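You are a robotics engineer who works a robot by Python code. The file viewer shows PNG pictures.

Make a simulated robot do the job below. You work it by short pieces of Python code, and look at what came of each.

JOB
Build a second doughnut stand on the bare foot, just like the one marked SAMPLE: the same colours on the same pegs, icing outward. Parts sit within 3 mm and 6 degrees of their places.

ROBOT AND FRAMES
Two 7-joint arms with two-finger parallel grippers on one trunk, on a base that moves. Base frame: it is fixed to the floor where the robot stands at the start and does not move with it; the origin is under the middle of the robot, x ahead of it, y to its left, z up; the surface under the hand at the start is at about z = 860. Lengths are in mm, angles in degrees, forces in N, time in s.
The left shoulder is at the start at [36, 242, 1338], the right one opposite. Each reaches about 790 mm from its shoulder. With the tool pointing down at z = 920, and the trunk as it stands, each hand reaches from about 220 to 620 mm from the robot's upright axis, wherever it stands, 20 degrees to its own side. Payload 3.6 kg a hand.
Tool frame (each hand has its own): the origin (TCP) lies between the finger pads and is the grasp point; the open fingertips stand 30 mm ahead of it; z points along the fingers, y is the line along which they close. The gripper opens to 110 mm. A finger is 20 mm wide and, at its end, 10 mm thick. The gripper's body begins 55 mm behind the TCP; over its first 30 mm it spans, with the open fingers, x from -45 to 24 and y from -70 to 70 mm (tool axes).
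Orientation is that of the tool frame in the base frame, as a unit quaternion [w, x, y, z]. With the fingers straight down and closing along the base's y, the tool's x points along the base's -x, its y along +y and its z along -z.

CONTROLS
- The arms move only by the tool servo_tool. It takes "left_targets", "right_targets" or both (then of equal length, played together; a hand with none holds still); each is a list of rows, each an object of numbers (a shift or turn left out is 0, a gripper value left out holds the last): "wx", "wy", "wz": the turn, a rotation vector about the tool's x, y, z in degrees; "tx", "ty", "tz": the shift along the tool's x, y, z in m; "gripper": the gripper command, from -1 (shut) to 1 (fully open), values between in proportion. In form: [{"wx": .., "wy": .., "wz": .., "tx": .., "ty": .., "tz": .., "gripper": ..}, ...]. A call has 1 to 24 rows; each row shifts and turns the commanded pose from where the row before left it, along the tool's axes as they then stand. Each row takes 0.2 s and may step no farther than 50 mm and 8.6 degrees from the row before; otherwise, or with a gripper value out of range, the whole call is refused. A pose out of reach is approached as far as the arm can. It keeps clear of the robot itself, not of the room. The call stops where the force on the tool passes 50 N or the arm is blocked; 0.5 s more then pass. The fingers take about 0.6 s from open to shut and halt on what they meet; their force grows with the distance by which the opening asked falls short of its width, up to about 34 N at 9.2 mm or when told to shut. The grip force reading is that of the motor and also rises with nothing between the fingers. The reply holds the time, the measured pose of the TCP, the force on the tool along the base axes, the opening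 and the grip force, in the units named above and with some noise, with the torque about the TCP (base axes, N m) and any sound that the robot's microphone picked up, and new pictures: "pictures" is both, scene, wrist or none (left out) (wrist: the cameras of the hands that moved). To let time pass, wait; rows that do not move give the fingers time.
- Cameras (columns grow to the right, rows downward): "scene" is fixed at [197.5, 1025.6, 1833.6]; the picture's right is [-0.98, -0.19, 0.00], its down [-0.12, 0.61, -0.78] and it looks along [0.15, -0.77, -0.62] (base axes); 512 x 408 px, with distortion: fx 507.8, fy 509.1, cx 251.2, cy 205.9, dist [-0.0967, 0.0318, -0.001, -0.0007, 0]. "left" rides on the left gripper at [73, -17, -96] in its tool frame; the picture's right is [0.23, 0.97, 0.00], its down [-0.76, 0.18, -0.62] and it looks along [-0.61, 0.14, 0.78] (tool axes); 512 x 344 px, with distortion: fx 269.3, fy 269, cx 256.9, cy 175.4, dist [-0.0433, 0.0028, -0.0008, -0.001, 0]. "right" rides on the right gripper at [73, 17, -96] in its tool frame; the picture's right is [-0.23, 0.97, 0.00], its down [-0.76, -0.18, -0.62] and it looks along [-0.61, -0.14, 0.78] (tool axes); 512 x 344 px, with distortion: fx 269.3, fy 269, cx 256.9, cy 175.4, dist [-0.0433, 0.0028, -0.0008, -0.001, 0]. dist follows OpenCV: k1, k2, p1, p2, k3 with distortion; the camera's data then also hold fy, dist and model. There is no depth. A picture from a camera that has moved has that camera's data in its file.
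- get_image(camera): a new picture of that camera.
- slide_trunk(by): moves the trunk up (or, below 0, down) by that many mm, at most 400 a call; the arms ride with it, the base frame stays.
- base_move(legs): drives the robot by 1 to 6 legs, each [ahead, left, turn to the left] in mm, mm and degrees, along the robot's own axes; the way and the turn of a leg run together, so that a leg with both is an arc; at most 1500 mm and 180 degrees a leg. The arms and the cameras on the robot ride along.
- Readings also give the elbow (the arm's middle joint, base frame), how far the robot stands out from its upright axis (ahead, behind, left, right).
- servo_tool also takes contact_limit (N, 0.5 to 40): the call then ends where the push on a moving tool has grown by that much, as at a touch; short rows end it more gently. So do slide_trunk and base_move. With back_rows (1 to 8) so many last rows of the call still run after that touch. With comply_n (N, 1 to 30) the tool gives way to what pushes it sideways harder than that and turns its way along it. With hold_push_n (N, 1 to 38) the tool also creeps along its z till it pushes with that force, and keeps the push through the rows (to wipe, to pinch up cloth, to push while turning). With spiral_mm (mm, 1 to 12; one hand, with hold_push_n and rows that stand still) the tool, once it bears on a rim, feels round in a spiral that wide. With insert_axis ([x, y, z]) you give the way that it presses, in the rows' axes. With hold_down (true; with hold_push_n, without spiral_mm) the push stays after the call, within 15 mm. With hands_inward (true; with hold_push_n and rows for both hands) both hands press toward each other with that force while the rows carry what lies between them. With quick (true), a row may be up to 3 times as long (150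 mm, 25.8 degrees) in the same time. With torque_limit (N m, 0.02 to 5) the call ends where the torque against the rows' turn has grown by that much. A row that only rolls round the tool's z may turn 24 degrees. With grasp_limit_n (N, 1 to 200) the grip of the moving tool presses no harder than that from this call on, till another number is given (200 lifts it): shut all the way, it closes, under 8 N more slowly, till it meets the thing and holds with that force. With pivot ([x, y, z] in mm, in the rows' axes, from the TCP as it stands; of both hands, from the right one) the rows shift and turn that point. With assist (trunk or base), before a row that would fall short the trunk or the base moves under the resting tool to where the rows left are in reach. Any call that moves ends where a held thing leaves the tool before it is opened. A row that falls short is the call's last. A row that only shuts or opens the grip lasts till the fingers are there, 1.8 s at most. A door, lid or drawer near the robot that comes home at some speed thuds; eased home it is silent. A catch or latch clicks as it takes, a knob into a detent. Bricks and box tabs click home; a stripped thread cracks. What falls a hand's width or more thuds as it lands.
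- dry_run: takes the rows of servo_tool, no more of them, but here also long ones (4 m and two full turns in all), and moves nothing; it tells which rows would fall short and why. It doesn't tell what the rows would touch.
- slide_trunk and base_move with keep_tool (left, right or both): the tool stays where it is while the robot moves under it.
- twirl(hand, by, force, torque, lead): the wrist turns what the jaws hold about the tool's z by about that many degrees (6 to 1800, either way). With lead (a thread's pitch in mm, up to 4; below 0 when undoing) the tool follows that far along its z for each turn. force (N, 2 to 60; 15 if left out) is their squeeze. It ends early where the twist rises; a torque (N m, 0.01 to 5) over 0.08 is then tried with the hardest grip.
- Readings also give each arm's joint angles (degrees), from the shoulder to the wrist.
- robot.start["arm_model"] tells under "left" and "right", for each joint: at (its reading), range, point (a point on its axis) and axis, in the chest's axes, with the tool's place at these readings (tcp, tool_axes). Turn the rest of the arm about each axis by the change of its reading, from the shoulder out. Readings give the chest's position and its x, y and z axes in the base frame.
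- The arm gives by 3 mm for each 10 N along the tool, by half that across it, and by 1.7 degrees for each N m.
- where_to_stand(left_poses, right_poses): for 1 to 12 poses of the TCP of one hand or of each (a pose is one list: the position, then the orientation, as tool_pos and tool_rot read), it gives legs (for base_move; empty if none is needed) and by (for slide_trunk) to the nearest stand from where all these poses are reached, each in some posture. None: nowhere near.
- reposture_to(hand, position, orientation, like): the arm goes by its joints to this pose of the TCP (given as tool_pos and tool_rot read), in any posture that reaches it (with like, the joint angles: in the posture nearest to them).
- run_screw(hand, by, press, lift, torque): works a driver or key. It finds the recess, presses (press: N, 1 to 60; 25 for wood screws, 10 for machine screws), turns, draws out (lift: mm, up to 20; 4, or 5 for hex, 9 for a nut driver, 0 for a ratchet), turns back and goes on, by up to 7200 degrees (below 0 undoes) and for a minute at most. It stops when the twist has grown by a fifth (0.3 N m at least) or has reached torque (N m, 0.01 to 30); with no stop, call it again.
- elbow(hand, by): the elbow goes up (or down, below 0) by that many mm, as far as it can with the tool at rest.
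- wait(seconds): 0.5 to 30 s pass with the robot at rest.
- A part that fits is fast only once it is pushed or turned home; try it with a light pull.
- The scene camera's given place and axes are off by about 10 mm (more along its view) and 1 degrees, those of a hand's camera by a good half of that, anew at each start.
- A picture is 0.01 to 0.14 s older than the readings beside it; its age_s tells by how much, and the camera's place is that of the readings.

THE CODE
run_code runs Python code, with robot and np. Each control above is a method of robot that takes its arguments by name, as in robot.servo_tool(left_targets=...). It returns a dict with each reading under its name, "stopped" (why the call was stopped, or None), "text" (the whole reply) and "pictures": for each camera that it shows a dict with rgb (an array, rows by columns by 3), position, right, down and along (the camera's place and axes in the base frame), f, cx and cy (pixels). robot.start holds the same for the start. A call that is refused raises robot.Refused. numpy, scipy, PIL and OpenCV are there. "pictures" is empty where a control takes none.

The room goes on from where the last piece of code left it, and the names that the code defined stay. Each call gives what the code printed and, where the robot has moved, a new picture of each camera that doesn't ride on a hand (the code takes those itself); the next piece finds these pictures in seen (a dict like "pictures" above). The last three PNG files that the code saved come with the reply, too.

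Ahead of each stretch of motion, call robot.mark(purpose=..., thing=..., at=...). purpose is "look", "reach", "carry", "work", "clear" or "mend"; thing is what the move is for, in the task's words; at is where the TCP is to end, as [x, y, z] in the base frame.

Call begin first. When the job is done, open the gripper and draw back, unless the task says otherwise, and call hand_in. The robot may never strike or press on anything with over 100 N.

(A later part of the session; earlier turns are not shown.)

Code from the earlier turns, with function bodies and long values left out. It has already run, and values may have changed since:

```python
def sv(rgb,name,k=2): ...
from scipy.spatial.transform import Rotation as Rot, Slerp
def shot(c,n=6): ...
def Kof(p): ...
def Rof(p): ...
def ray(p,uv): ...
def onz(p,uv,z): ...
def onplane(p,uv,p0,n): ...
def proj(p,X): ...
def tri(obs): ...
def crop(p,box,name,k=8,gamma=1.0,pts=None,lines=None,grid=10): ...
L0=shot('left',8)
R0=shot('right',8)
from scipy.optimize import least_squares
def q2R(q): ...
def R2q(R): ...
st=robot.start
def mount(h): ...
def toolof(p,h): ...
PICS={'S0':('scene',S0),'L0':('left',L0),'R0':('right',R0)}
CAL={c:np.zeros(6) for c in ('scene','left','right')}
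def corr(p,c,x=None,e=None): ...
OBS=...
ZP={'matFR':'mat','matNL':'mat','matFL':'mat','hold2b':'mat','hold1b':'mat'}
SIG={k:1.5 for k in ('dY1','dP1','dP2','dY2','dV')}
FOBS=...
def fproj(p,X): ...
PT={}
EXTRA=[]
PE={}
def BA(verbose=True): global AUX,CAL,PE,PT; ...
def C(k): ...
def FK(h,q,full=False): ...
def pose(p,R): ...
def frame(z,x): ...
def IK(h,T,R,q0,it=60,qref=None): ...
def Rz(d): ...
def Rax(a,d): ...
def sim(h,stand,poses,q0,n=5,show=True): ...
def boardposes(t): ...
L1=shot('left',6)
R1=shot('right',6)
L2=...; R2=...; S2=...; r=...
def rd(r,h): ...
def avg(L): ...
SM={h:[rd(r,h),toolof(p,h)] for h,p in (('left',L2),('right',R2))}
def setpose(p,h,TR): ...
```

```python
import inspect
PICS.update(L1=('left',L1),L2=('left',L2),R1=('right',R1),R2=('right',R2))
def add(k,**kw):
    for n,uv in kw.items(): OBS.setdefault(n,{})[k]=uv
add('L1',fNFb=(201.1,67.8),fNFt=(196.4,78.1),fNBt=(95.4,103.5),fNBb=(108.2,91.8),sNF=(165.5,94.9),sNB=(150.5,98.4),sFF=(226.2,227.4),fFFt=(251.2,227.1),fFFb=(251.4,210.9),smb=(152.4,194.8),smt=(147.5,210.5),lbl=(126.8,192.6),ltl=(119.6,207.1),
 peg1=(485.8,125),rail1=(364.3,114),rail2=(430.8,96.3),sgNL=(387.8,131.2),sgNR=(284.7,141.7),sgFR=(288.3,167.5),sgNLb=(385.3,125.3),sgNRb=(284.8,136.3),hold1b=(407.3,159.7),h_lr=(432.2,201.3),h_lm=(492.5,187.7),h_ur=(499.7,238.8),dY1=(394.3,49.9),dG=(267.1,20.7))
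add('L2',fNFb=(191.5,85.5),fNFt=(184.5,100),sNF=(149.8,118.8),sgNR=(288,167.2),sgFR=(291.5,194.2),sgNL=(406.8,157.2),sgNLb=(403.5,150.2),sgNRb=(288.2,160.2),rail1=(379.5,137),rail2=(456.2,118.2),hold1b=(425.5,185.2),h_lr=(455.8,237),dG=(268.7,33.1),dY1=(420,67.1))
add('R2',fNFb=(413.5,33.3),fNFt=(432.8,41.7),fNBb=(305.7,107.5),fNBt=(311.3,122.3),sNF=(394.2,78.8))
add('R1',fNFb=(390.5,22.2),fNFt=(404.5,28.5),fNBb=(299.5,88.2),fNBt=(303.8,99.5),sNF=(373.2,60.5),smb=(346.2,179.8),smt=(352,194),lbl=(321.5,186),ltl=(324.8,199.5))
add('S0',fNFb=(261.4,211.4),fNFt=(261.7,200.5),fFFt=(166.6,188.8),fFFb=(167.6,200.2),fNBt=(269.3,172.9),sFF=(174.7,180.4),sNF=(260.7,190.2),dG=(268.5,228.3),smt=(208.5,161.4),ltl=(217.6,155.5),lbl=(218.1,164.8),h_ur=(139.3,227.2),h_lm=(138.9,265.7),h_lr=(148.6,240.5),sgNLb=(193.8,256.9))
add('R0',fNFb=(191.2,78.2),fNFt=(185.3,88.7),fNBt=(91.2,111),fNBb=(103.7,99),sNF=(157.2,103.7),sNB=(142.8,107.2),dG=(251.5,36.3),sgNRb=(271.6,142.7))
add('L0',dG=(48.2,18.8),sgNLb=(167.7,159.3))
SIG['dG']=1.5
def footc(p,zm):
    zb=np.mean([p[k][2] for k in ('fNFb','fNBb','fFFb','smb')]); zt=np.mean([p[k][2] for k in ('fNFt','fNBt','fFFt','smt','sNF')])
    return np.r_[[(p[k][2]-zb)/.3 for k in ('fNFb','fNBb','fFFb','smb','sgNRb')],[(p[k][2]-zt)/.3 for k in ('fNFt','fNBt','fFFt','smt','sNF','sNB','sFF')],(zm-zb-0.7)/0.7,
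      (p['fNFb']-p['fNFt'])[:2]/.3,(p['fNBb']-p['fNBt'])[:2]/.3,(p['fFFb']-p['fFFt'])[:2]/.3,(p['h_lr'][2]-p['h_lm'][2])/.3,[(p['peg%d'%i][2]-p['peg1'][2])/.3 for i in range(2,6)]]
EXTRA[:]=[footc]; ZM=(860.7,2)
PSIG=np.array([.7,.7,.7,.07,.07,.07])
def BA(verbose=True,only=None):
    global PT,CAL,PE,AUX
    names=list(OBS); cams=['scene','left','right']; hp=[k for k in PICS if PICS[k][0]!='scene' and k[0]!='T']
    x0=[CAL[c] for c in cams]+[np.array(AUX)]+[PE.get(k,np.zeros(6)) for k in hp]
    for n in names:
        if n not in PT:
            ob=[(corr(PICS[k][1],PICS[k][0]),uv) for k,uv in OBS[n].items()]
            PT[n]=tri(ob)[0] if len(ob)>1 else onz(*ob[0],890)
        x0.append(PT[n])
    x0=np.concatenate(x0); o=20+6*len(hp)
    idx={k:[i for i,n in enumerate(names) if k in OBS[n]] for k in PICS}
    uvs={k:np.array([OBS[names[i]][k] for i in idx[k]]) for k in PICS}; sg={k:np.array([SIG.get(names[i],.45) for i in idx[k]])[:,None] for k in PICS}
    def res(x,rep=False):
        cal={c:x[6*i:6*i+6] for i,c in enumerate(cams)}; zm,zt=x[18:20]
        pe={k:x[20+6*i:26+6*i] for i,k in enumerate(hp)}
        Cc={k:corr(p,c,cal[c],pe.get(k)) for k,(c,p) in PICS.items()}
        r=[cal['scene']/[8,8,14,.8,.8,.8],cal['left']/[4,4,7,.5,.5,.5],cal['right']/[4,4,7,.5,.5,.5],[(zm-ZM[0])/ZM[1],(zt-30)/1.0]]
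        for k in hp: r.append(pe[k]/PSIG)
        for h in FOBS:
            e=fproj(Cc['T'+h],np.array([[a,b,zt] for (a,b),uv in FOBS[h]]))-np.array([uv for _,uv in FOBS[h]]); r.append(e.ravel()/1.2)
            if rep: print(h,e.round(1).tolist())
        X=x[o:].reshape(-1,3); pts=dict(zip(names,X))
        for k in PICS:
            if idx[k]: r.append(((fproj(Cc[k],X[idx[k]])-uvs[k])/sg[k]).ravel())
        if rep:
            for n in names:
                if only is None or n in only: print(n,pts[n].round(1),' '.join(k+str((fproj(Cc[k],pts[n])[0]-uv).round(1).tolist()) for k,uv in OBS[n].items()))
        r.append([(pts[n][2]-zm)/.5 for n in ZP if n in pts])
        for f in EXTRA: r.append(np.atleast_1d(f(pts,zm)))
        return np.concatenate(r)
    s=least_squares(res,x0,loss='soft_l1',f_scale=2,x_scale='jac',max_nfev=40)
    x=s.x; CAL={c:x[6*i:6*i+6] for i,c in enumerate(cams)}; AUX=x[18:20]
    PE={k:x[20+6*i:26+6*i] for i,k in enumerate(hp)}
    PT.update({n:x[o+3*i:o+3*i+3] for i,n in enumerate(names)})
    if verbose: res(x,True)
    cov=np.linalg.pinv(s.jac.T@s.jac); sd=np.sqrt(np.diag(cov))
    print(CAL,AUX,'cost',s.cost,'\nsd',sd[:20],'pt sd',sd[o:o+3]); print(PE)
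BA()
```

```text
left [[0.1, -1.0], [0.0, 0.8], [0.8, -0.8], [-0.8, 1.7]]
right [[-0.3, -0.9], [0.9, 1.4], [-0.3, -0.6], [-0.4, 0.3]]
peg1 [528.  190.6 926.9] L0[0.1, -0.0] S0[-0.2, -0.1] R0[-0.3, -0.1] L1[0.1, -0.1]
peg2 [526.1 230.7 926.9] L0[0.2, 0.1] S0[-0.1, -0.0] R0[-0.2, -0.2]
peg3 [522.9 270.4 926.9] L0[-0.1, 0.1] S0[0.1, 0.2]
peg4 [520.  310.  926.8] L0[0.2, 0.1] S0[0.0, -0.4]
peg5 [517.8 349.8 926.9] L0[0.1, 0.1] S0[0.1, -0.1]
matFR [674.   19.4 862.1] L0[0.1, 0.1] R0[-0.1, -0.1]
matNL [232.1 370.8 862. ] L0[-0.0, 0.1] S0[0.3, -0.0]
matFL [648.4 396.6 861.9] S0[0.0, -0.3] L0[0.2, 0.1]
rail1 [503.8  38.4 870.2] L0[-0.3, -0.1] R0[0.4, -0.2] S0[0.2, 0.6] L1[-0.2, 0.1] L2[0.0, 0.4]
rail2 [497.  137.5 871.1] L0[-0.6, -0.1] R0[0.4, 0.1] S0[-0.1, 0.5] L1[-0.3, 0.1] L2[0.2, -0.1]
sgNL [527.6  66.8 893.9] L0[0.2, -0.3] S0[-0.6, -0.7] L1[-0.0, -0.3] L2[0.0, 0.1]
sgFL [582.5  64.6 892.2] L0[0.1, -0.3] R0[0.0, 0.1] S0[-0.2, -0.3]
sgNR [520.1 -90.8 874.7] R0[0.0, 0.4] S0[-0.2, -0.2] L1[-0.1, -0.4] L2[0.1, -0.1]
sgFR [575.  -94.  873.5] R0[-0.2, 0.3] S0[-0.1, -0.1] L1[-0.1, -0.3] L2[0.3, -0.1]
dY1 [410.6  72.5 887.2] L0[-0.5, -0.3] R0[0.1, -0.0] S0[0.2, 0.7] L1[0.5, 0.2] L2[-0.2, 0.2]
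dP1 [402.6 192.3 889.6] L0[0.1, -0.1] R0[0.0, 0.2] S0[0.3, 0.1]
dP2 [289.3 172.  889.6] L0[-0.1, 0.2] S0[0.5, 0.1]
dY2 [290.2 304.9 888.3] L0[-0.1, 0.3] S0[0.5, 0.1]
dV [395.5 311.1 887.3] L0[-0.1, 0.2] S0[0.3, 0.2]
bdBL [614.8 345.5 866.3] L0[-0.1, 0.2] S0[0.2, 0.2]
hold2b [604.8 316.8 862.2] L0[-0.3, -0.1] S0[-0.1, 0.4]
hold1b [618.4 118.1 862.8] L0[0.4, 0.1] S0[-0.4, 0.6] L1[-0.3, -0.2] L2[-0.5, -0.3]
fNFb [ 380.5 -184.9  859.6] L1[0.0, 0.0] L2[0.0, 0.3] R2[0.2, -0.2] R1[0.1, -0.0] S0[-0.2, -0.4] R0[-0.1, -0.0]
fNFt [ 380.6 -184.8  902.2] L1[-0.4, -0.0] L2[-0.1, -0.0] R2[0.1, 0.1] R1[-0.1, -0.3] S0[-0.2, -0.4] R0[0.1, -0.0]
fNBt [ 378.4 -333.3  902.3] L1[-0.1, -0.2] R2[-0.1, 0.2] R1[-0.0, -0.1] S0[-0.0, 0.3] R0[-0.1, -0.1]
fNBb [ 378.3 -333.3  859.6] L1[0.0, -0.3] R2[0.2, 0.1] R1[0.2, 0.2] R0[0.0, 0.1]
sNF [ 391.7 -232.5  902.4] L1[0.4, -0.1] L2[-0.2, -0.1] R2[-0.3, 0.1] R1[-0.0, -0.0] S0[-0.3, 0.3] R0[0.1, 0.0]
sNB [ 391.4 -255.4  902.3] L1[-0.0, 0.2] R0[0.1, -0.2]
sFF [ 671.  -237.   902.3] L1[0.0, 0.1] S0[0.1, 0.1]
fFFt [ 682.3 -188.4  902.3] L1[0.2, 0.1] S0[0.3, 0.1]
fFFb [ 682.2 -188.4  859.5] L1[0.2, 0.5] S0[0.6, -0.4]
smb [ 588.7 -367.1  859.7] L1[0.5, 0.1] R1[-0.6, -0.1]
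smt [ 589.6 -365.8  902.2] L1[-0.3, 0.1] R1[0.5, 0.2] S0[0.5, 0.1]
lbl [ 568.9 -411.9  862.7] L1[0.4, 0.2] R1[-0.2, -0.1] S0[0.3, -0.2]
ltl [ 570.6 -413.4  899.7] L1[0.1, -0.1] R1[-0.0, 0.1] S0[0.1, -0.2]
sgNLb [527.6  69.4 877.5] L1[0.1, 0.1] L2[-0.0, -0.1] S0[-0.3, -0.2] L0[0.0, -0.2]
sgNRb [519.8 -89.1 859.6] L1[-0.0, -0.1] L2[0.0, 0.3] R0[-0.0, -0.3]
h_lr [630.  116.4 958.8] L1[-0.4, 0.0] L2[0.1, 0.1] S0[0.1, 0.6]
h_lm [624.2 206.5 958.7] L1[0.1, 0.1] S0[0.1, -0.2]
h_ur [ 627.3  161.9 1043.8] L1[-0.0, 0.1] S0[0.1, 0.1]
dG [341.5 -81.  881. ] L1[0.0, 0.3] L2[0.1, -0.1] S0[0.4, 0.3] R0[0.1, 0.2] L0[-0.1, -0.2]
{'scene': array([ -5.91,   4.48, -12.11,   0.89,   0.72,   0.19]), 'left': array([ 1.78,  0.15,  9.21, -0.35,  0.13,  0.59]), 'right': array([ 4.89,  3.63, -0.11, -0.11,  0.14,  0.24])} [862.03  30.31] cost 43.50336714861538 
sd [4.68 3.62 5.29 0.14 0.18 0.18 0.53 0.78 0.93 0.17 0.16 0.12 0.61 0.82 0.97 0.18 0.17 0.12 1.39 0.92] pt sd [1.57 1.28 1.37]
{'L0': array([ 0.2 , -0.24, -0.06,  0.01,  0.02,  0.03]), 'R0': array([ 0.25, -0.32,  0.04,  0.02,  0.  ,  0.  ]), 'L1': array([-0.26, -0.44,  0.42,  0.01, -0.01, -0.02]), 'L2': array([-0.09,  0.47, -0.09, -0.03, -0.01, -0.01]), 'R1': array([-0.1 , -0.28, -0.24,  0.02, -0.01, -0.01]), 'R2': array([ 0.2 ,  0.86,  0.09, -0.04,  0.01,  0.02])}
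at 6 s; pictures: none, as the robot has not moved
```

```python
from scipy.interpolate import PchipInterpolator
def estTool(k):
    c,p=PICS[k]; return toolof(corr(p,c,np.zeros(6),PE[k]),c)
CMD={'left':estTool('L2'),'right':estTool('R2')}
def g(w): return float(np.clip(w/55-1,-1,1))
def dense(start,wps,blend=30):
    Ts=[np.array(start[0],float)]+[np.array(w[0],float) for w in wps]; Rs=[start[1]]+[w[1] for w in wps]
    L=[max(np.linalg.norm(Ts[i+1]-Ts[i]),5*np.degrees(Rot.from_matrix(Rs[i].T@Rs[i+1]).magnitude()),1e-3) for i in range(len(wps))]
    s=np.r_[0,np.cumsum(L)]; sl=Slerp(s,Rot.from_matrix(Rs)); Ts=np.array(Ts)
    lin=lambda u:(np.array([np.interp(u,s,Ts[:,j]) for j in range(3)]),sl(min(max(u,0),s[-1])))
    def f(u):
        for i in range(1,len(s)-1):
            b=min(blend,L[i-1]/2,L[i]/2)
            if abs(u-s[i])<b:
                t=(u-s[i]+b)/(2*b); A=lin(s[i]-b+t*b);B=lin(s[i]+t*b)
                return A[0]*(1-t)+B[0]*t,(A[1]*Rot.from_rotvec((A[1].inv()*B[1]).as_rotvec()*t)).as_matrix()
        A=lin(u); return A[0],A[1].as_matrix()
    return f,s
def samples(start,wps,v=40,n=None,blend=30,ease=(2,3)):
    f,s=dense(start,wps,blend)
    def prof(n):
        i=np.arange(n); return np.minimum(1,np.minimum((i+1)/(ease[0]+1),(n-i)/(ease[1]+1)))
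    if n is None:
        n=1
        while prof(n).sum()*v<s[-1]: n+=1
    u=np.cumsum(prof(n)); u=u/u[-1]*s[-1]
    return [f(x) for x in u]
def torows(start,ps,grip=None):
    rows=[];T,R=start
    for i,(T1,R1) in enumerate(ps):
        t=R.T@(T1-T)/1000; w=np.degrees(Rot.from_matrix(R.T@R1).as_rotvec())
        d=dict(tx=float(t[0]),ty=float(t[1]),tz=float(t[2]),wx=float(w[0]),wy=float(w[1]),wz=float(w[2]))
        if grip:
            for k,val in grip.items():
                if k%len(ps)==i: d['gripper']=g(val)
        rows.append(d);T,R=T1,R1
    return rows
LAST={}
def brief(r,h):
    T,R=rd(r,h); e=np.degrees(Rot.from_matrix(R@CMD[h][1].T).as_rotvec())
    print(h,'t',r['time_s'],'stop:',r['stopped'],'pos',T,'d',T-CMD[h][0],'drot',e,'\n   F',r[h+'_wrist_force'],'M',r[h+'_ft_torque'],'w',r[h+'_gripper_width'],r[h+'_finger_force'],'q',r[h+'_joint angles'],'elbow',r[h+'_elbow'],'chest',r['chest position'])
    known=set(robot.start.keys())
    for l in r['text'].split('\n'):
        if l.split(':')[0] not in known: print('   >>',l)
def go(h,wps,v=40,grip=None,n=None,blend=30,ease=(2,3),dry=False,extra=0,**kw):
    ps=samples(CMD[h],wps,v,n,blend,ease); ps=ps+[ps[-1]]*extra; rows=torows(CMD[h],ps,grip)
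    if dry:
        print(len(rows),'rows'); k=int(np.ceil(len(ps)/24)); print(robot.dry_run(**{h+'_targets':torows(CMD[h],ps[::-1][::k][::-1])})['text']); return
    for i in range(0,len(rows),24):
        r=robot.servo_tool(**{h+'_targets':rows[i:i+24]},**kw)
        if r['stopped']: break
    CMD[h]=ps[-1]; LAST['r']=r; brief(r,h)
    if r['stopped']: CMD[h]=rd(r,h)
    return r
def hshot(h,key=None,n=5):
    p=shot(h,n); tp=toolof(p,h); print(h,'cam-tool minus cmd',tp[0]-CMD[h][0])
    setpose(p,h,avg([tp,rd(LAST['r'],h)]))
    if key: PICS[key]=(h,p)
    return p
a=np.radians(3.68); ux=np.array([np.cos(a),np.sin(a),0]); uy=np.array([-np.sin(a),np.cos(a),0]); uz=np.array([0,0,1.])
t=np.radians(25); Rbp=frame(-uz*np.cos(t)+uy*np.sin(t),-uy)
bc=PT['h_lm']+8*ux; Tbp=bc-3*uy; Tbp[2]=1079
Tpre=Tbp-175*uy+[0,0,30]
print(Tbp,Tpre)
go('left',[(Tpre,Rbp),(Tbp,Rbp)],dry=True)
Rbf=Rax([1,0,0],15)@Rz(-94.5)@Rbp
go('left',[(Tpre,Rbp),(Tbp,Rbp),(Tbp+[0,0,55],Rbp),([600,0,1145],Rz(-40)@Rbp),([530,-305,1135],Rbf),([530,-290,1080],Rbf)],dry=True)
```

```text
[ 632.41  204.05 1079.  ] [ 643.64   29.41 1109.  ]
23 rows
every row is in reach
38 rows
every row is in reach
at 6 s; pictures: scene
```

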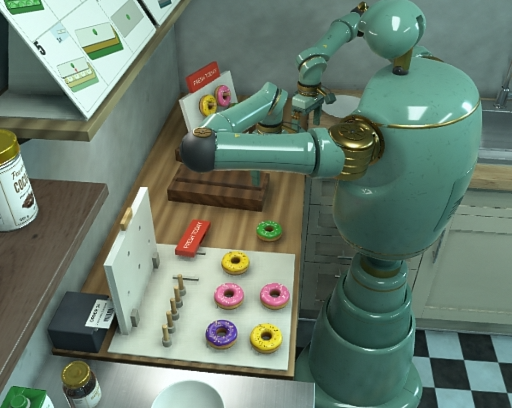

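```python
def go2(lw,rw,v=40,lgrip=None,rgrip=None,n=None,blend=30,ease=(2,3),dry=False,**kw):
    if n is None: n=max(len(samples(CMD['left'],lw,v,None,blend,ease)),len(samples(CMD['right'],rw,v,None,blend,ease)))
    pl=samples(CMD['left'],lw,v,n,blend,ease);pr=samples(CMD['right'],rw,v,n,blend,ease)
    rl=torows(CMD['left'],pl,lgrip);rr=torows(CMD['right'],pr,rgrip)
    if dry:
        k=int(np.ceil(n/24)); print(n,'rows',robot.dry_run(left_targets=torows(CMD['left'],pl[::-1][::k][::-1]),right_targets=torows(CMD['right'],pr[::-1][::k][::-1]))['text']); return
    for i in range(0,n,24):
        r=robot.servo_tool(left_targets=rl[i:i+24],right_targets=rr[i:i+24],**kw)
        if r['stopped']: break
    CMD['left']=pl[-1];CMD['right']=pr[-1];LAST['r']=r;brief(r,'left');brief(r,'right')
    if r['stopped']: CMD['left']=rd(r,'left');CMD['right']=rd(r,'right')
    return r
Tpre=Tbp-188*uy+[0,0,28]
Rw=Rz(22)@Rax([0,1,0],-20)@frame([0,0,-1],[-1,0,0]); Tw=np.array([296,-328,1078.])
print(Rw)
go2([(Tpre,Rbp)],[(Tw,Rw)],dry=True)
robot.mark(purpose='reach',thing='board of the stand',at=Tbp.tolist())
r=go2([(Tpre,Rbp)],[(Tw,Rw)],lgrip={6:66})
L3=hshot('left','L3');R3=hshot('right','R3')
sv(L3['rgb'],'a.png',2.5);sv(R3['rgb'],'b.png',2.5)
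```

```text
[[-0.87 -0.37  0.32]
 [-0.35  0.93  0.13]
 [-0.34  0.   -0.94]]
18 rows every row is in reach
left t 10.2 stop: None pos [ 644.7   14.3 1107.5] d [ 0.22 -2.13  0.5 ] drot [ 0.08  0.01 -0.36] 
   F [0.3, -0.2, -0.1] M [0.0, 0.01, 0.0] w 66.3 0.1 q [106.8, 44.4, -108.4, 74.1, -140.0, 131.0, -80.8] elbow [457.5, 147.9, 1311.1] chest [28.9, -128.0, 1270.0]
   >> left joints allow a turn about the tool's z of: [100.0, -260.0]
   >> right joints allow a turn about the tool's z of: [360.0, -50.0]
right t 10.2 stop: None pos [ 296.8 -329.  1078.1] d [ 0.8 -1.   0.1] drot [-0.12  0.04 -0.13] 
   F [-0.3, -0.8, -0.1] M [-0.03, 0.01, 0.01] w 109.8 0.1 q [109.8, 32.9, -107.6, 132.2, -124.0, 73.4, -145.8] elbow [113.2, -604.1, 1333.2] chest [28.9, -128.0, 1270.0]
   >> left joints allow a turn about the tool's z of: [100.0, -260.0]
   >> right joints allow a turn about the tool's z of: [360.0, -50.0]
left cam-tool minus cmd [-0.89 -1.24  0.29]
right cam-tool minus cmd [ 0.45  0.96 -0.23]
at 10 s; pictures: scene, a.png, b.png
```

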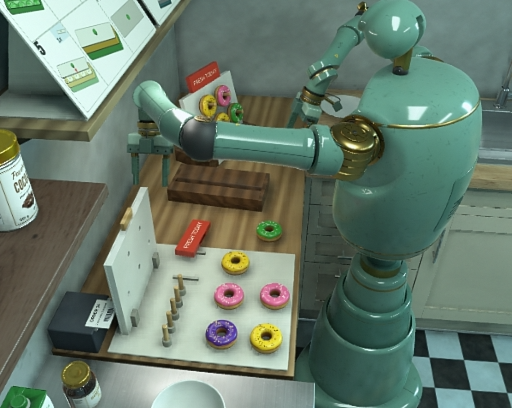

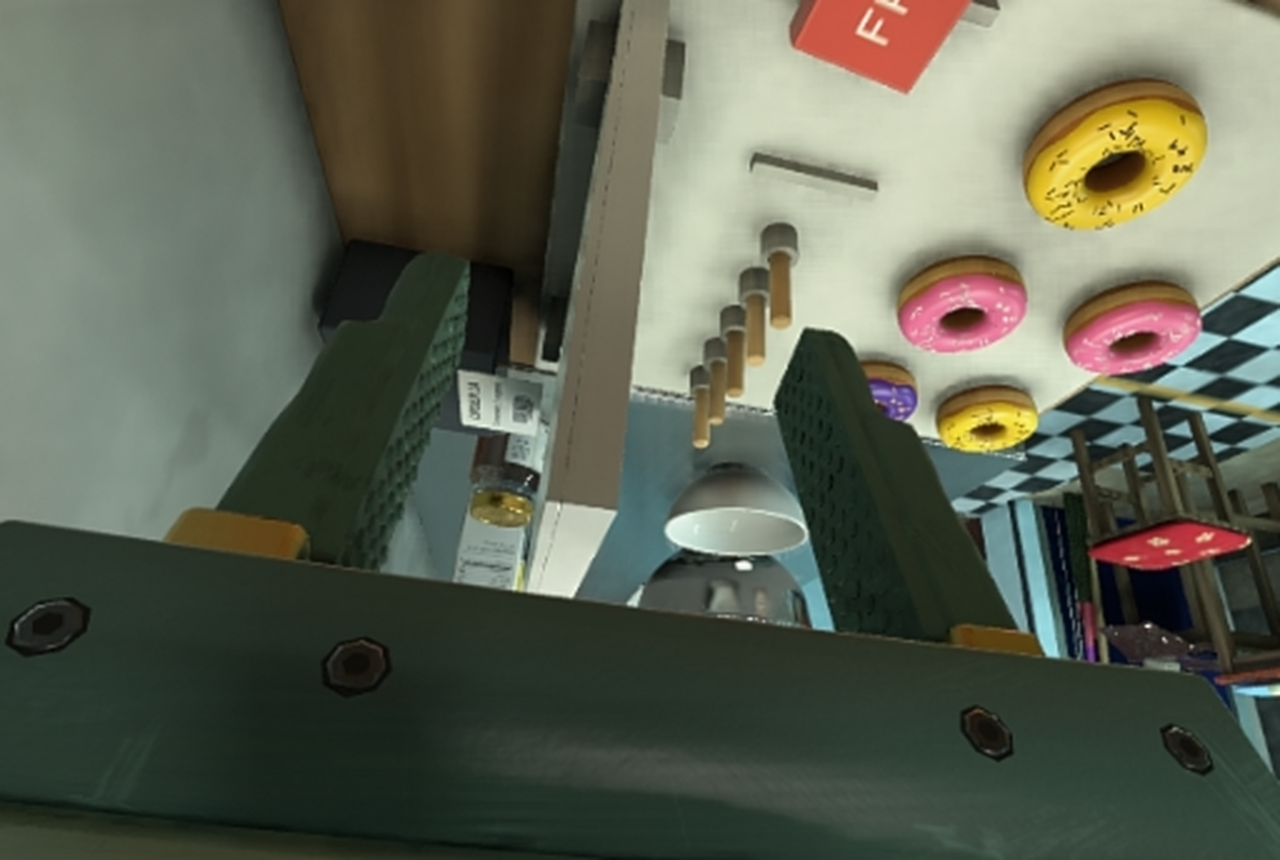

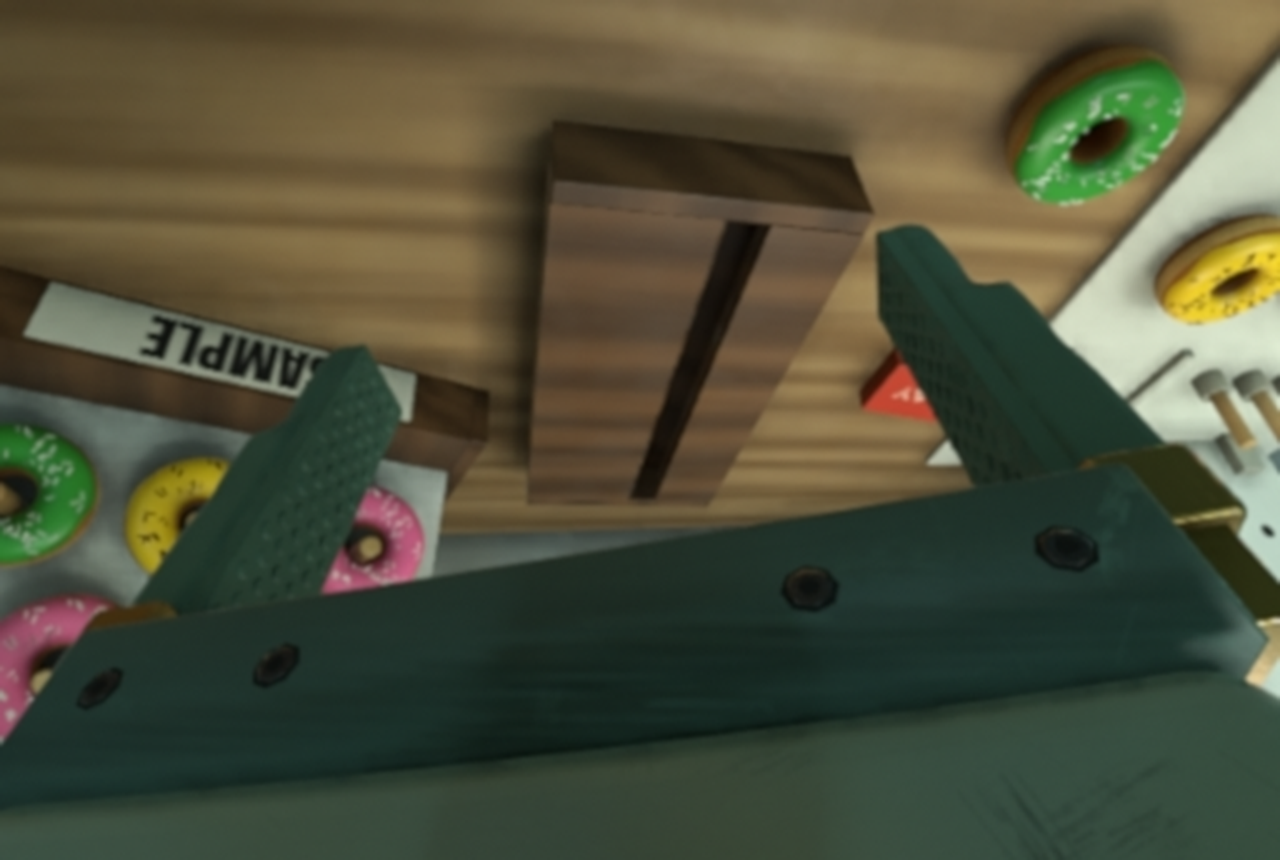

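```python
S3=shot('scene',8)
l3,r3=C('L3'),C('R3')
crop(L3,(200,0,410,130),'a.png',7,0.8,pts=fproj(l3,[PT[k] for k in ('sgNL','sgFL','rail2','peg1','rail1','hold1b')]))
crop(L3,(160,90,350,250),'b.png',7,0.8,pts=fproj(l3,[PT['peg%d'%i] for i in range(1,6)]))
crop(R3,(155,40,385,210),'c.png',6,0.55,pts=fproj(r3,[PT[k] for k in ('fNFb','fNFt','fNBb','fNBt','sNF','sNB','sFF','fFFt','smb','smt','lbl','ltl','sgFR','matFR')]))
```

```text
at 10 s; pictures: a.png, b.png, c.png
```

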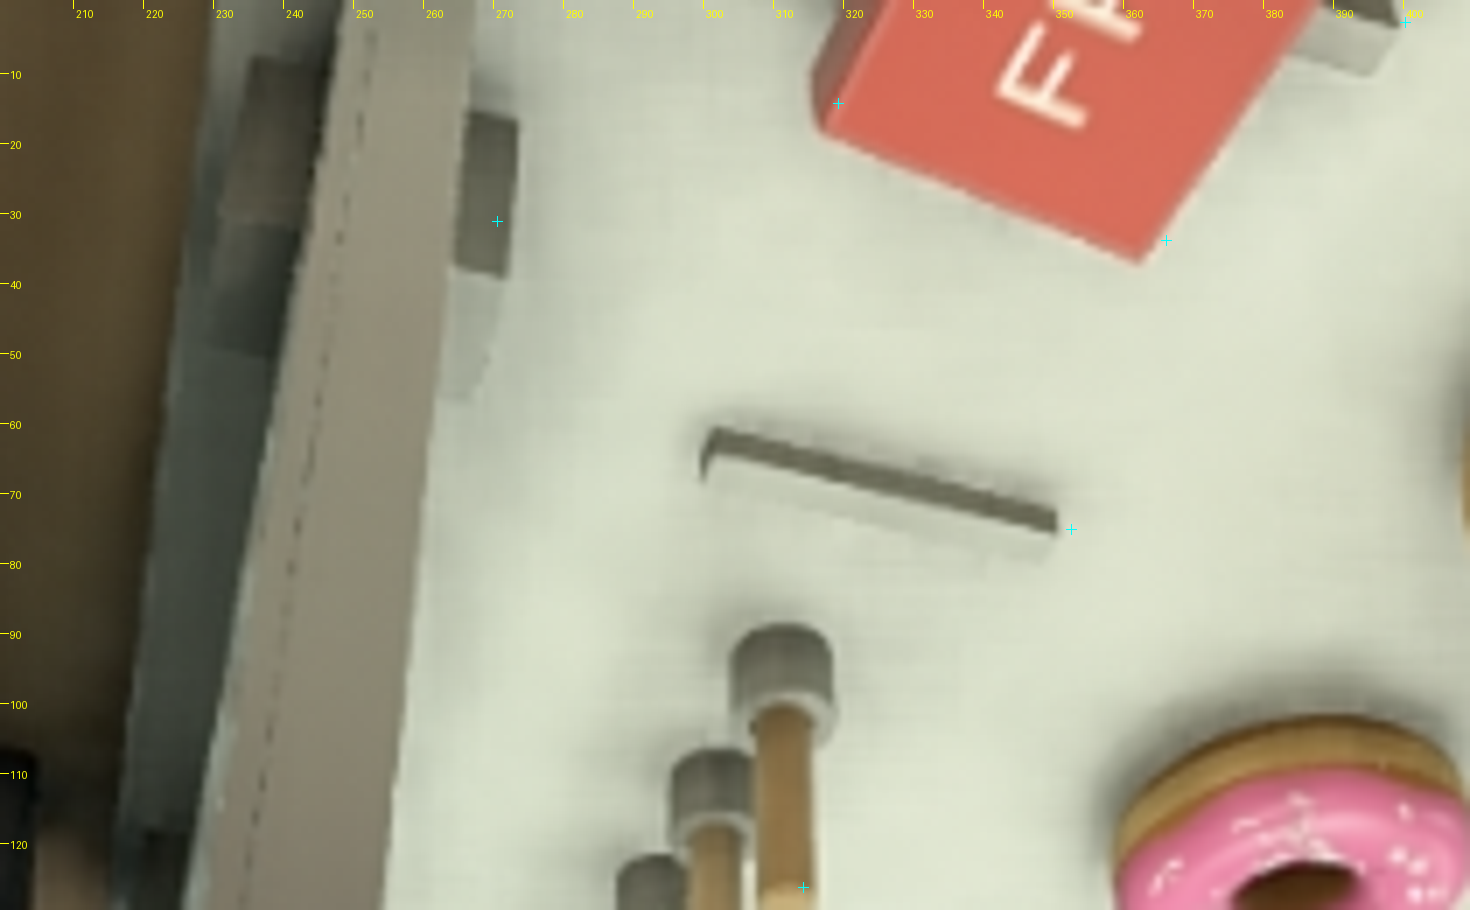

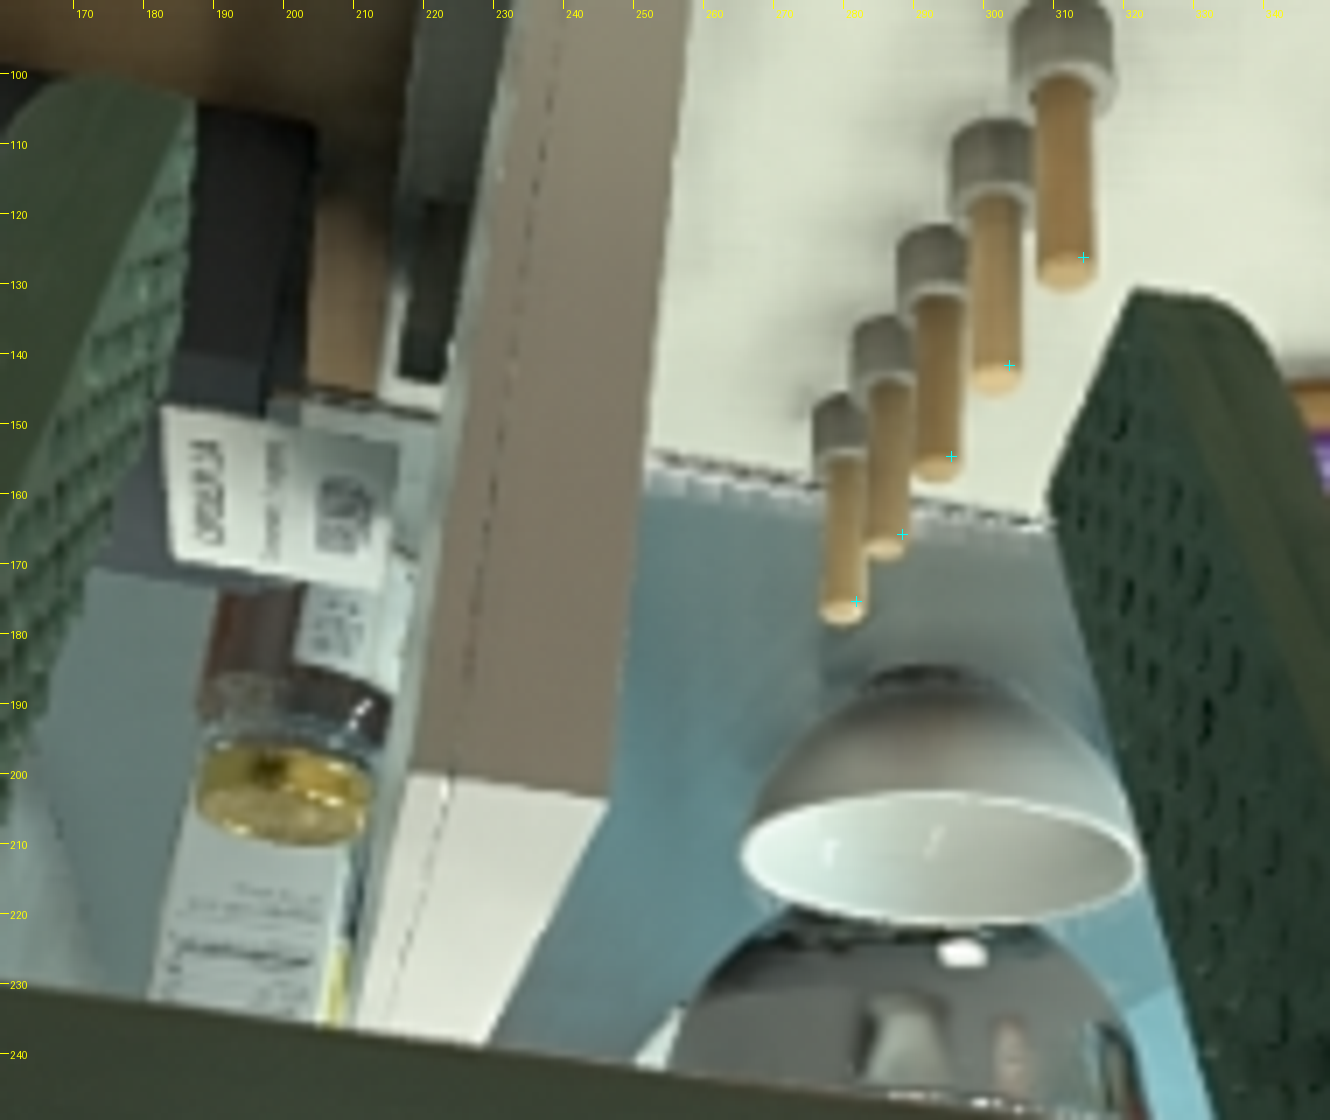

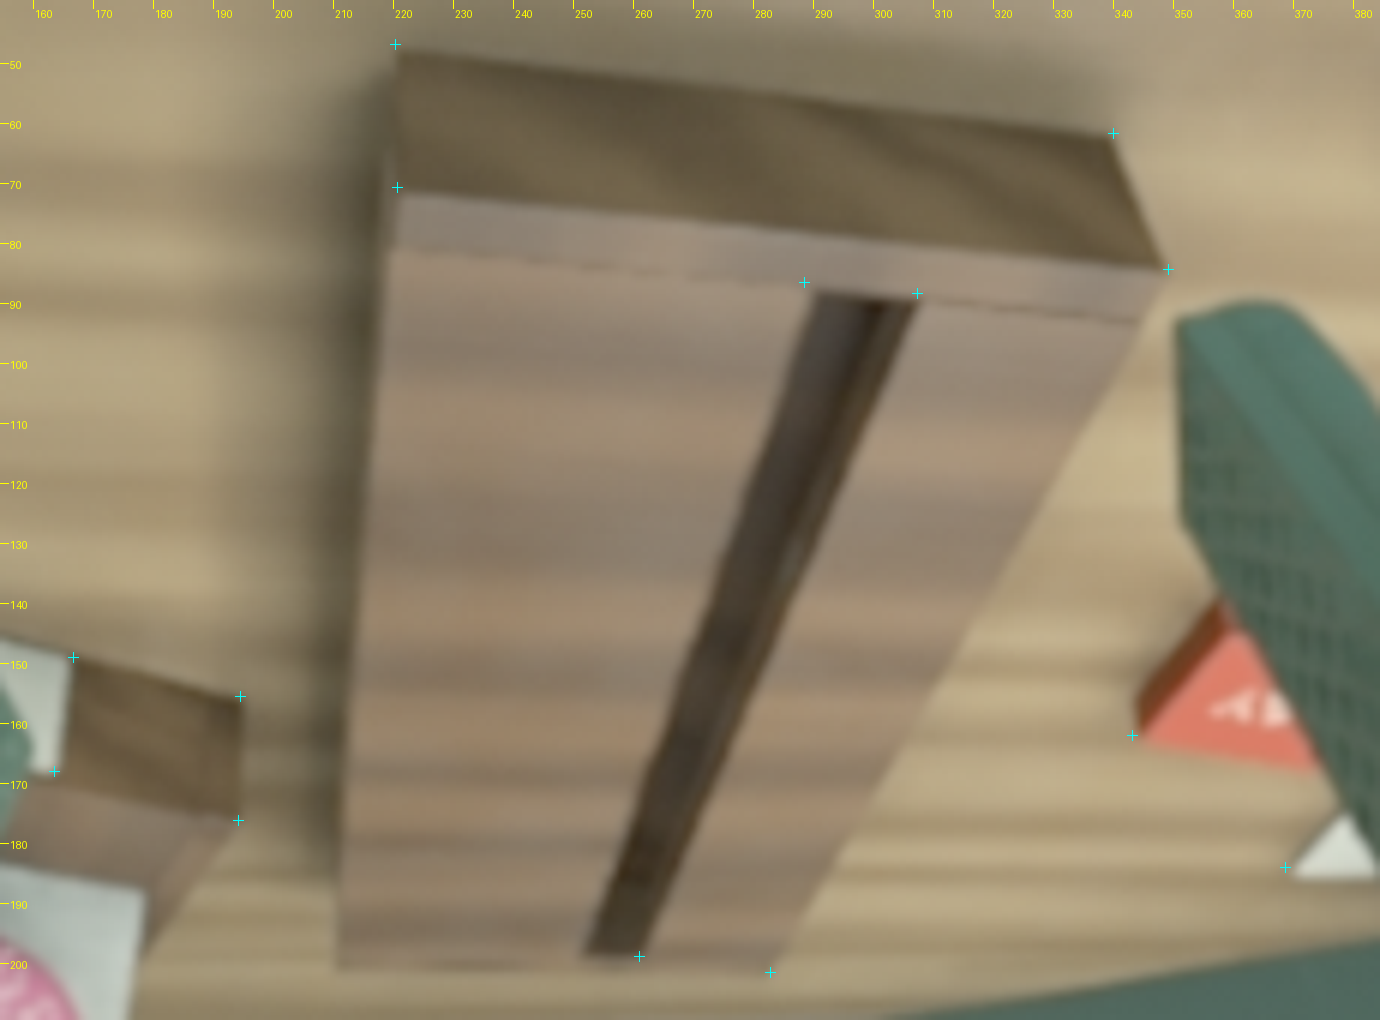

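```python
add('L3',sgFL=(317.1,18.5),sgNL=(362.5,37.4),rail2=(349.8,77.9),rail1=(397.5,6.9),peg1=(311.9,128.2),peg2=(301.8,143.6),peg3=(293.4,156.4),peg4=(285.9,167.5),peg5=(279.9,177.1),bTRf=(246.5,203.6),bTRb=(218.4,199.8))
add('S0',bTRf=(147.3,186.6),bTRb=(139.9,186.4))
add('R3',fNBb=(220.8,47.8),fNBt=(220.8,71.3),fNFb=(339.8,62.3),fNFt=(349.2,84.5),sNF=(308.5,89.3),sFF=(261.7,199.2),fFFt=(283,201.5),smb=(195.2,156.3),smt=(194.8,176.2),lbl=(166.5,149),ltl=(164,168.7),sgFR=(344.2,162.5),matFR=(369.5,185.7))
FOBS['left']+=[((10,33.15),(321.2,130.5)),((-10,33.15),(309.1,160.2)),((10,-33.15),(187.5,103.8))]
for h in FOBS: FOBS[h]=[((np.sign(a)*9.5,b),uv) for (a,b),uv in FOBS[h]]
BA()
l3,r3,s0=C('L3'),C('R3'),C('S0')
zt=PT['sNF'][2]
print('slot back',onz(r3,(290.2,88.2),zt),onz(r3,(251.2,198.8),zt),'far back corner',onz(r3,(210.3,201.2),zt))
print('top edge',onz(l3,(229.2,238.8),PT['bTRf'][2]),onz(l3,(210.3,236.3),PT['bTRf'][2]))
```

```text
left [[0.4, -0.2], [0.0, -0.2], [0.2, 0.2], [-0.7, 1.1], [-0.6, 0.1], [-1.1, 0.3], [0.2, -0.2]]
right [[-0.3, -0.3], [0.1, 0.6], [-0.3, 0.3], [-0.6, -0.5]]
peg1 [527.8 192.6 927.6] L0[0.3, 0.0] S0[-0.2, -0.1] R0[-0.2, 0.0] L1[-0.1, -0.0] L3[0.1, 0.2]
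peg2 [525.6 232.6 927.6] L0[0.3, 0.0] S0[-0.0, -0.1] R0[-0.3, -0.2] L3[-0.1, 0.0]
peg3 [522.8 272.3 927.6] L0[-0.1, 0.1] S0[0.1, 0.2] L3[0.0, 0.0]
peg4 [520.1 312.2 927.5] L0[0.3, 0.2] S0[-0.2, -0.4] L3[0.3, -0.1]
peg5 [517.5 352.  927.6] L0[0.1, 0.1] S0[0.0, -0.1] L3[0.1, -0.2]
matFR [673.9  21.9 862.9] L0[-0.1, 0.3] R0[0.2, 0.0] R3[-0.1, -0.8]
matNL [231.  372.3 862.8] L0[-0.0, 0.1] S0[0.3, 0.0]
matFL [647.9 399.3 862.6] S0[0.0, -0.2] L0[0.2, 0.1]
rail1 [503.3  40.  871.2] L0[-0.6, -0.3] R0[0.4, -0.2] S0[0.4, 0.4] L1[-0.1, 0.0] L2[0.0, 0.4] L3[-0.2, 0.0]
rail2 [496.7 139.5 871.6] L0[-0.4, -0.1] R0[0.5, 0.1] S0[-0.1, 0.5] L1[-0.2, 0.2] L2[0.1, -0.1] L3[0.1, -0.1]
sgNL [527.8  68.9 894.2] L0[0.3, -0.2] S0[-0.7, -0.6] L1[0.1, -0.2] L2[0.1, 0.1] L3[0.2, -0.2]
sgFL [582.   66.6 893.1] L0[0.0, -0.3] R0[0.2, 0.0] S0[-0.0, -0.4] L3[-0.1, -0.1]
sgNR [520.4 -89.4 874.7] R0[0.0, 0.4] S0[-0.2, -0.2] L1[-0.1, -0.4] L2[0.1, -0.1]
sgFR [574.7 -92.2 874.1] R0[-0.1, 0.2] S0[0.0, -0.2] L1[-0.0, -0.4] L2[0.3, -0.1] R3[-0.3, 0.2]
dY1 [410.3  74.  887.7] L0[-0.4, -0.5] R0[0.1, -0.0] S0[0.2, 0.7] L1[0.6, 0.3] L2[-0.2, 0.2]
dP1 [402.1 193.9 890.4] L0[0.2, -0.2] R0[-0.0, 0.4] S0[0.4, 0.0]
dP2 [289.1 173.  889.9] L0[-0.1, 0.2] S0[0.4, 0.1]
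dY2 [289.6 306.4 888.9] L0[-0.1, 0.3] S0[0.5, 0.1]
dV [395.  312.8 888. ] L0[-0.1, 0.2] S0[0.3, 0.2]
bdBL [614.4 348.  867.1] L0[-0.1, 0.2] S0[0.2, 0.2]
hold2b [604.4 319.2 863. ] L0[-0.3, -0.1] S0[-0.1, 0.4]
hold1b [618.2 120.4 863.4] L0[0.4, 0.2] S0[-0.4, 0.6] L1[-0.2, -0.2] L2[-0.6, -0.3]
fNFb [ 380.9 -184.1  859.1] L1[0.0, 0.1] L2[-0.0, 0.3] R2[0.1, -0.1] R1[0.0, 0.1] S0[-0.2, -0.3] R0[-0.1, -0.0] R3[0.4, 0.0]
fNFt [ 381.  -184.   901.8] L1[-0.2, -0.1] L2[-0.0, -0.1] R2[-0.1, 0.1] R1[-0.2, -0.3] S0[-0.3, -0.4] R0[0.0, -0.1] R3[0.1, 0.3]
fNBt [ 379.1 -332.8  901.9] L1[-0.2, -0.1] R2[-0.0, 0.2] R1[-0.0, -0.0] S0[-0.1, 0.3] R0[-0.2, -0.1] R3[0.2, -0.0]
fNBb [ 379.  -332.8  859.2] L1[-0.1, -0.3] R2[0.3, 0.2] R1[0.3, 0.3] R0[-0.1, 0.2] R3[-0.0, -0.1]
sNF [ 392.2 -231.6  902.1] L1[0.6, -0.1] L2[-0.1, -0.2] R2[-0.1, 0.0] R1[0.1, -0.1] S0[-0.4, 0.4] R0[0.2, -0.0] R3[-0.6, -0.2]
sNB [ 392.  -254.7  901.9] L1[-0.0, 0.2] R0[0.0, -0.2]
sFF [ 671.6 -235.   901.9] L1[0.1, -0.0] S0[0.1, 0.2] R3[-0.2, 0.1]
fFFt [ 683.  -186.8  901.8] L1[0.1, -0.0] S0[0.3, 0.1] R3[0.1, 0.4]
fFFb [ 683.  -186.8  859.2] L1[0.1, 0.5] S0[0.6, -0.5]
smb [ 589.9 -365.7  859.3] L1[0.5, 0.3] R1[-0.3, -0.1] R3[-0.1, -0.3]
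smt [ 590.3 -364.6  901.7] L1[-0.4, 0.1] R1[0.5, -0.0] S0[0.5, 0.1] R3[-0.0, 0.4]
lbl [ 570.8 -411.8  860.8] L1[0.2, 0.2] R1[-0.5, -0.1] S0[0.1, -0.1] R3[0.2, 0.0]
ltl [ 571.8 -412.4  899.3] L1[0.0, 0.0] R1[0.1, 0.1] S0[0.0, -0.2] R3[0.1, -0.2]
sgNLb [527.6  71.3 877.9] L1[0.1, 0.1] L2[-0.0, -0.1] S0[-0.2, -0.2] L0[0.0, -0.2]
sgNRb [520.4 -87.6 859.2] L1[0.0, -0.1] L2[-0.0, 0.3] R0[-0.0, -0.2]
h_lr [630.1 118.5 959.6] L1[-0.3, 0.0] L2[0.1, 0.1] S0[0.1, 0.5]
h_lm [624.2 208.9 959.5] L1[0.1, 0.0] S0[0.0, -0.2]
h_ur [ 627.5  163.9 1044.8] L1[-0.0, 0.0] S0[0.0, 0.1]
dG [341.7 -80.  880.5] L1[0.1, 0.5] L2[0.2, 0.0] S0[0.4, 0.4] R0[0.0, 0.3] L0[-0.1, -0.6]
bTRf [ 633.1   71.6 1100. ] L3[0.0, -0.0] S0[-0.2, -0.0]
bTRb [ 650.6   74.  1099.8] L3[-0.1, 0.0] S0[0.2, 0.1]
{'scene': array([ -5.18,   2.49, -15.25,   0.79,   0.68,   0.1 ]), 'left': array([ 1.01,  0.69,  8.66, -0.28,  0.43,  0.58]), 'right': array([ 4.64,  4.23, -0.34, -0.03,  0.28,  0.19])} [862.76  29.78] cost 54.7190122998746 
sd [4.04 3.5  3.61 0.13 0.16 0.15 0.4  0.67 0.81 0.12 0.11 0.09 0.51 0.73 0.89 0.12 0.13 0.1  1.23 0.88] pt sd [0.77 0.85 1.13]
{'L0': array([ 0.42,  0.09, -0.3 , -0.02,  0.02,  0.03]), 'R0': array([ 0.65, -0.19, -0.39,  0.01,  0.04,  0.  ]), 'L1': array([-0.19, -0.36,  0.33,  0.01, -0.04, -0.02]), 'L2': array([ 0.08,  0.41,  0.01, -0.02, -0.  ,  0.  ]), 'R1': array([-0.02, -0.2 , -0.08,  0.01, -0.  , -0.01]), 'R2': array([ 0.29,  0.86,  0.2 , -0.05,  0.02,  0.01]), 'L3': array([ 0.61, -0.7 , -0.37,  0.05,  0.06, -0.01]), 'R3': array([-0.09, -0.22,  0.11,  0.02, -0.03,  0.01])}
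slot back [ 393.19 -252.83  902.13] [ 669.31 -256.5   902.13] far back corner [ 680.63 -336.73  902.13]
top edge [ 626.02  172.48 1100.02] [ 644.12  173.65 1100.02]
at 10 s; pictures: none, as the robot has not moved
```

```python
CMD['left']=estTool('L3'); CMD['right']=estTool('R3'); print(CMD['left'][0])
a=np.radians(3.75); ux=np.array([np.cos(a),np.sin(a),0]); uy=np.array([-np.sin(a),np.cos(a),0])
Rbp=frame(-uz*np.cos(t)+uy*np.sin(t),-uy)
bc=PT['h_lm']+9*ux; Tbp=bc-3*uy; Tbp[2]=1086
robot.mark(purpose='reach',thing='board of the stand',at=Tbp.tolist())
r=go('left',[(Tbp-50*uy+[0,0,18],Rbp),(Tbp,Rbp)],v=32,grip={-4:44})
L4=hshot('left')
if not r['stopped'] and np.linalg.norm(r['left_wrist_force'])<3:
    r=robot.servo_tool(left_targets=[{'gripper':-1}]); LAST['r']=r; brief(r,'left')
L5=hshot('left')
sv(L4['rgb'],'a.png',2);sv(L5['rgb'],'b.png',2)
```

```text
[ 643.67   13.89 1106.78]
left t 12.5 stop: None pos [ 634.8  207.9 1086.5] d [1.44 1.38 0.5 ] drot [-0.16  0.1   0.26] 
   F [-0.1, -0.1, -0.1] M [-0.03, -0.01, -0.01] w 44.0 0.0 q [110.5, 71.3, -112.4, 83.5, -145.9, 123.9, -92.2] elbow [394.9, 284.7, 1288.6] chest [29.7, -127.9, 1268.5]
   >> left joints allow a turn about the tool's z of: [90.0, -270.0]
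left cam-tool minus cmd [ 0.81  2.3  -0.65]
left t 13.0 stop: None pos [ 634.3  207.6 1086.8] d [0.94 1.08 0.8 ] drot [-0.23  0.06  0.08] 
   F [-0.5, 2.0, 2.0] M [0.02, -0.03, -0.06] w 17.9 33.8 q [110.5, 71.3, -112.4, 83.8, -146.0, 123.9, -92.1] elbow [394.7, 281.7, 1290.3] chest [29.5, -127.8, 1268.5]
   >> left_mean force: [0.18, 0.39, 0.79]
   >> right_mean force: [-0.14, -0.07, -0.12]
   >> left joints allow a turn about the tool's z of: [90.0, -270.0]
left cam-tool minus cmd [0.27 1.62 0.81]
at 13 s; pictures: scene, a.png, b.png
```

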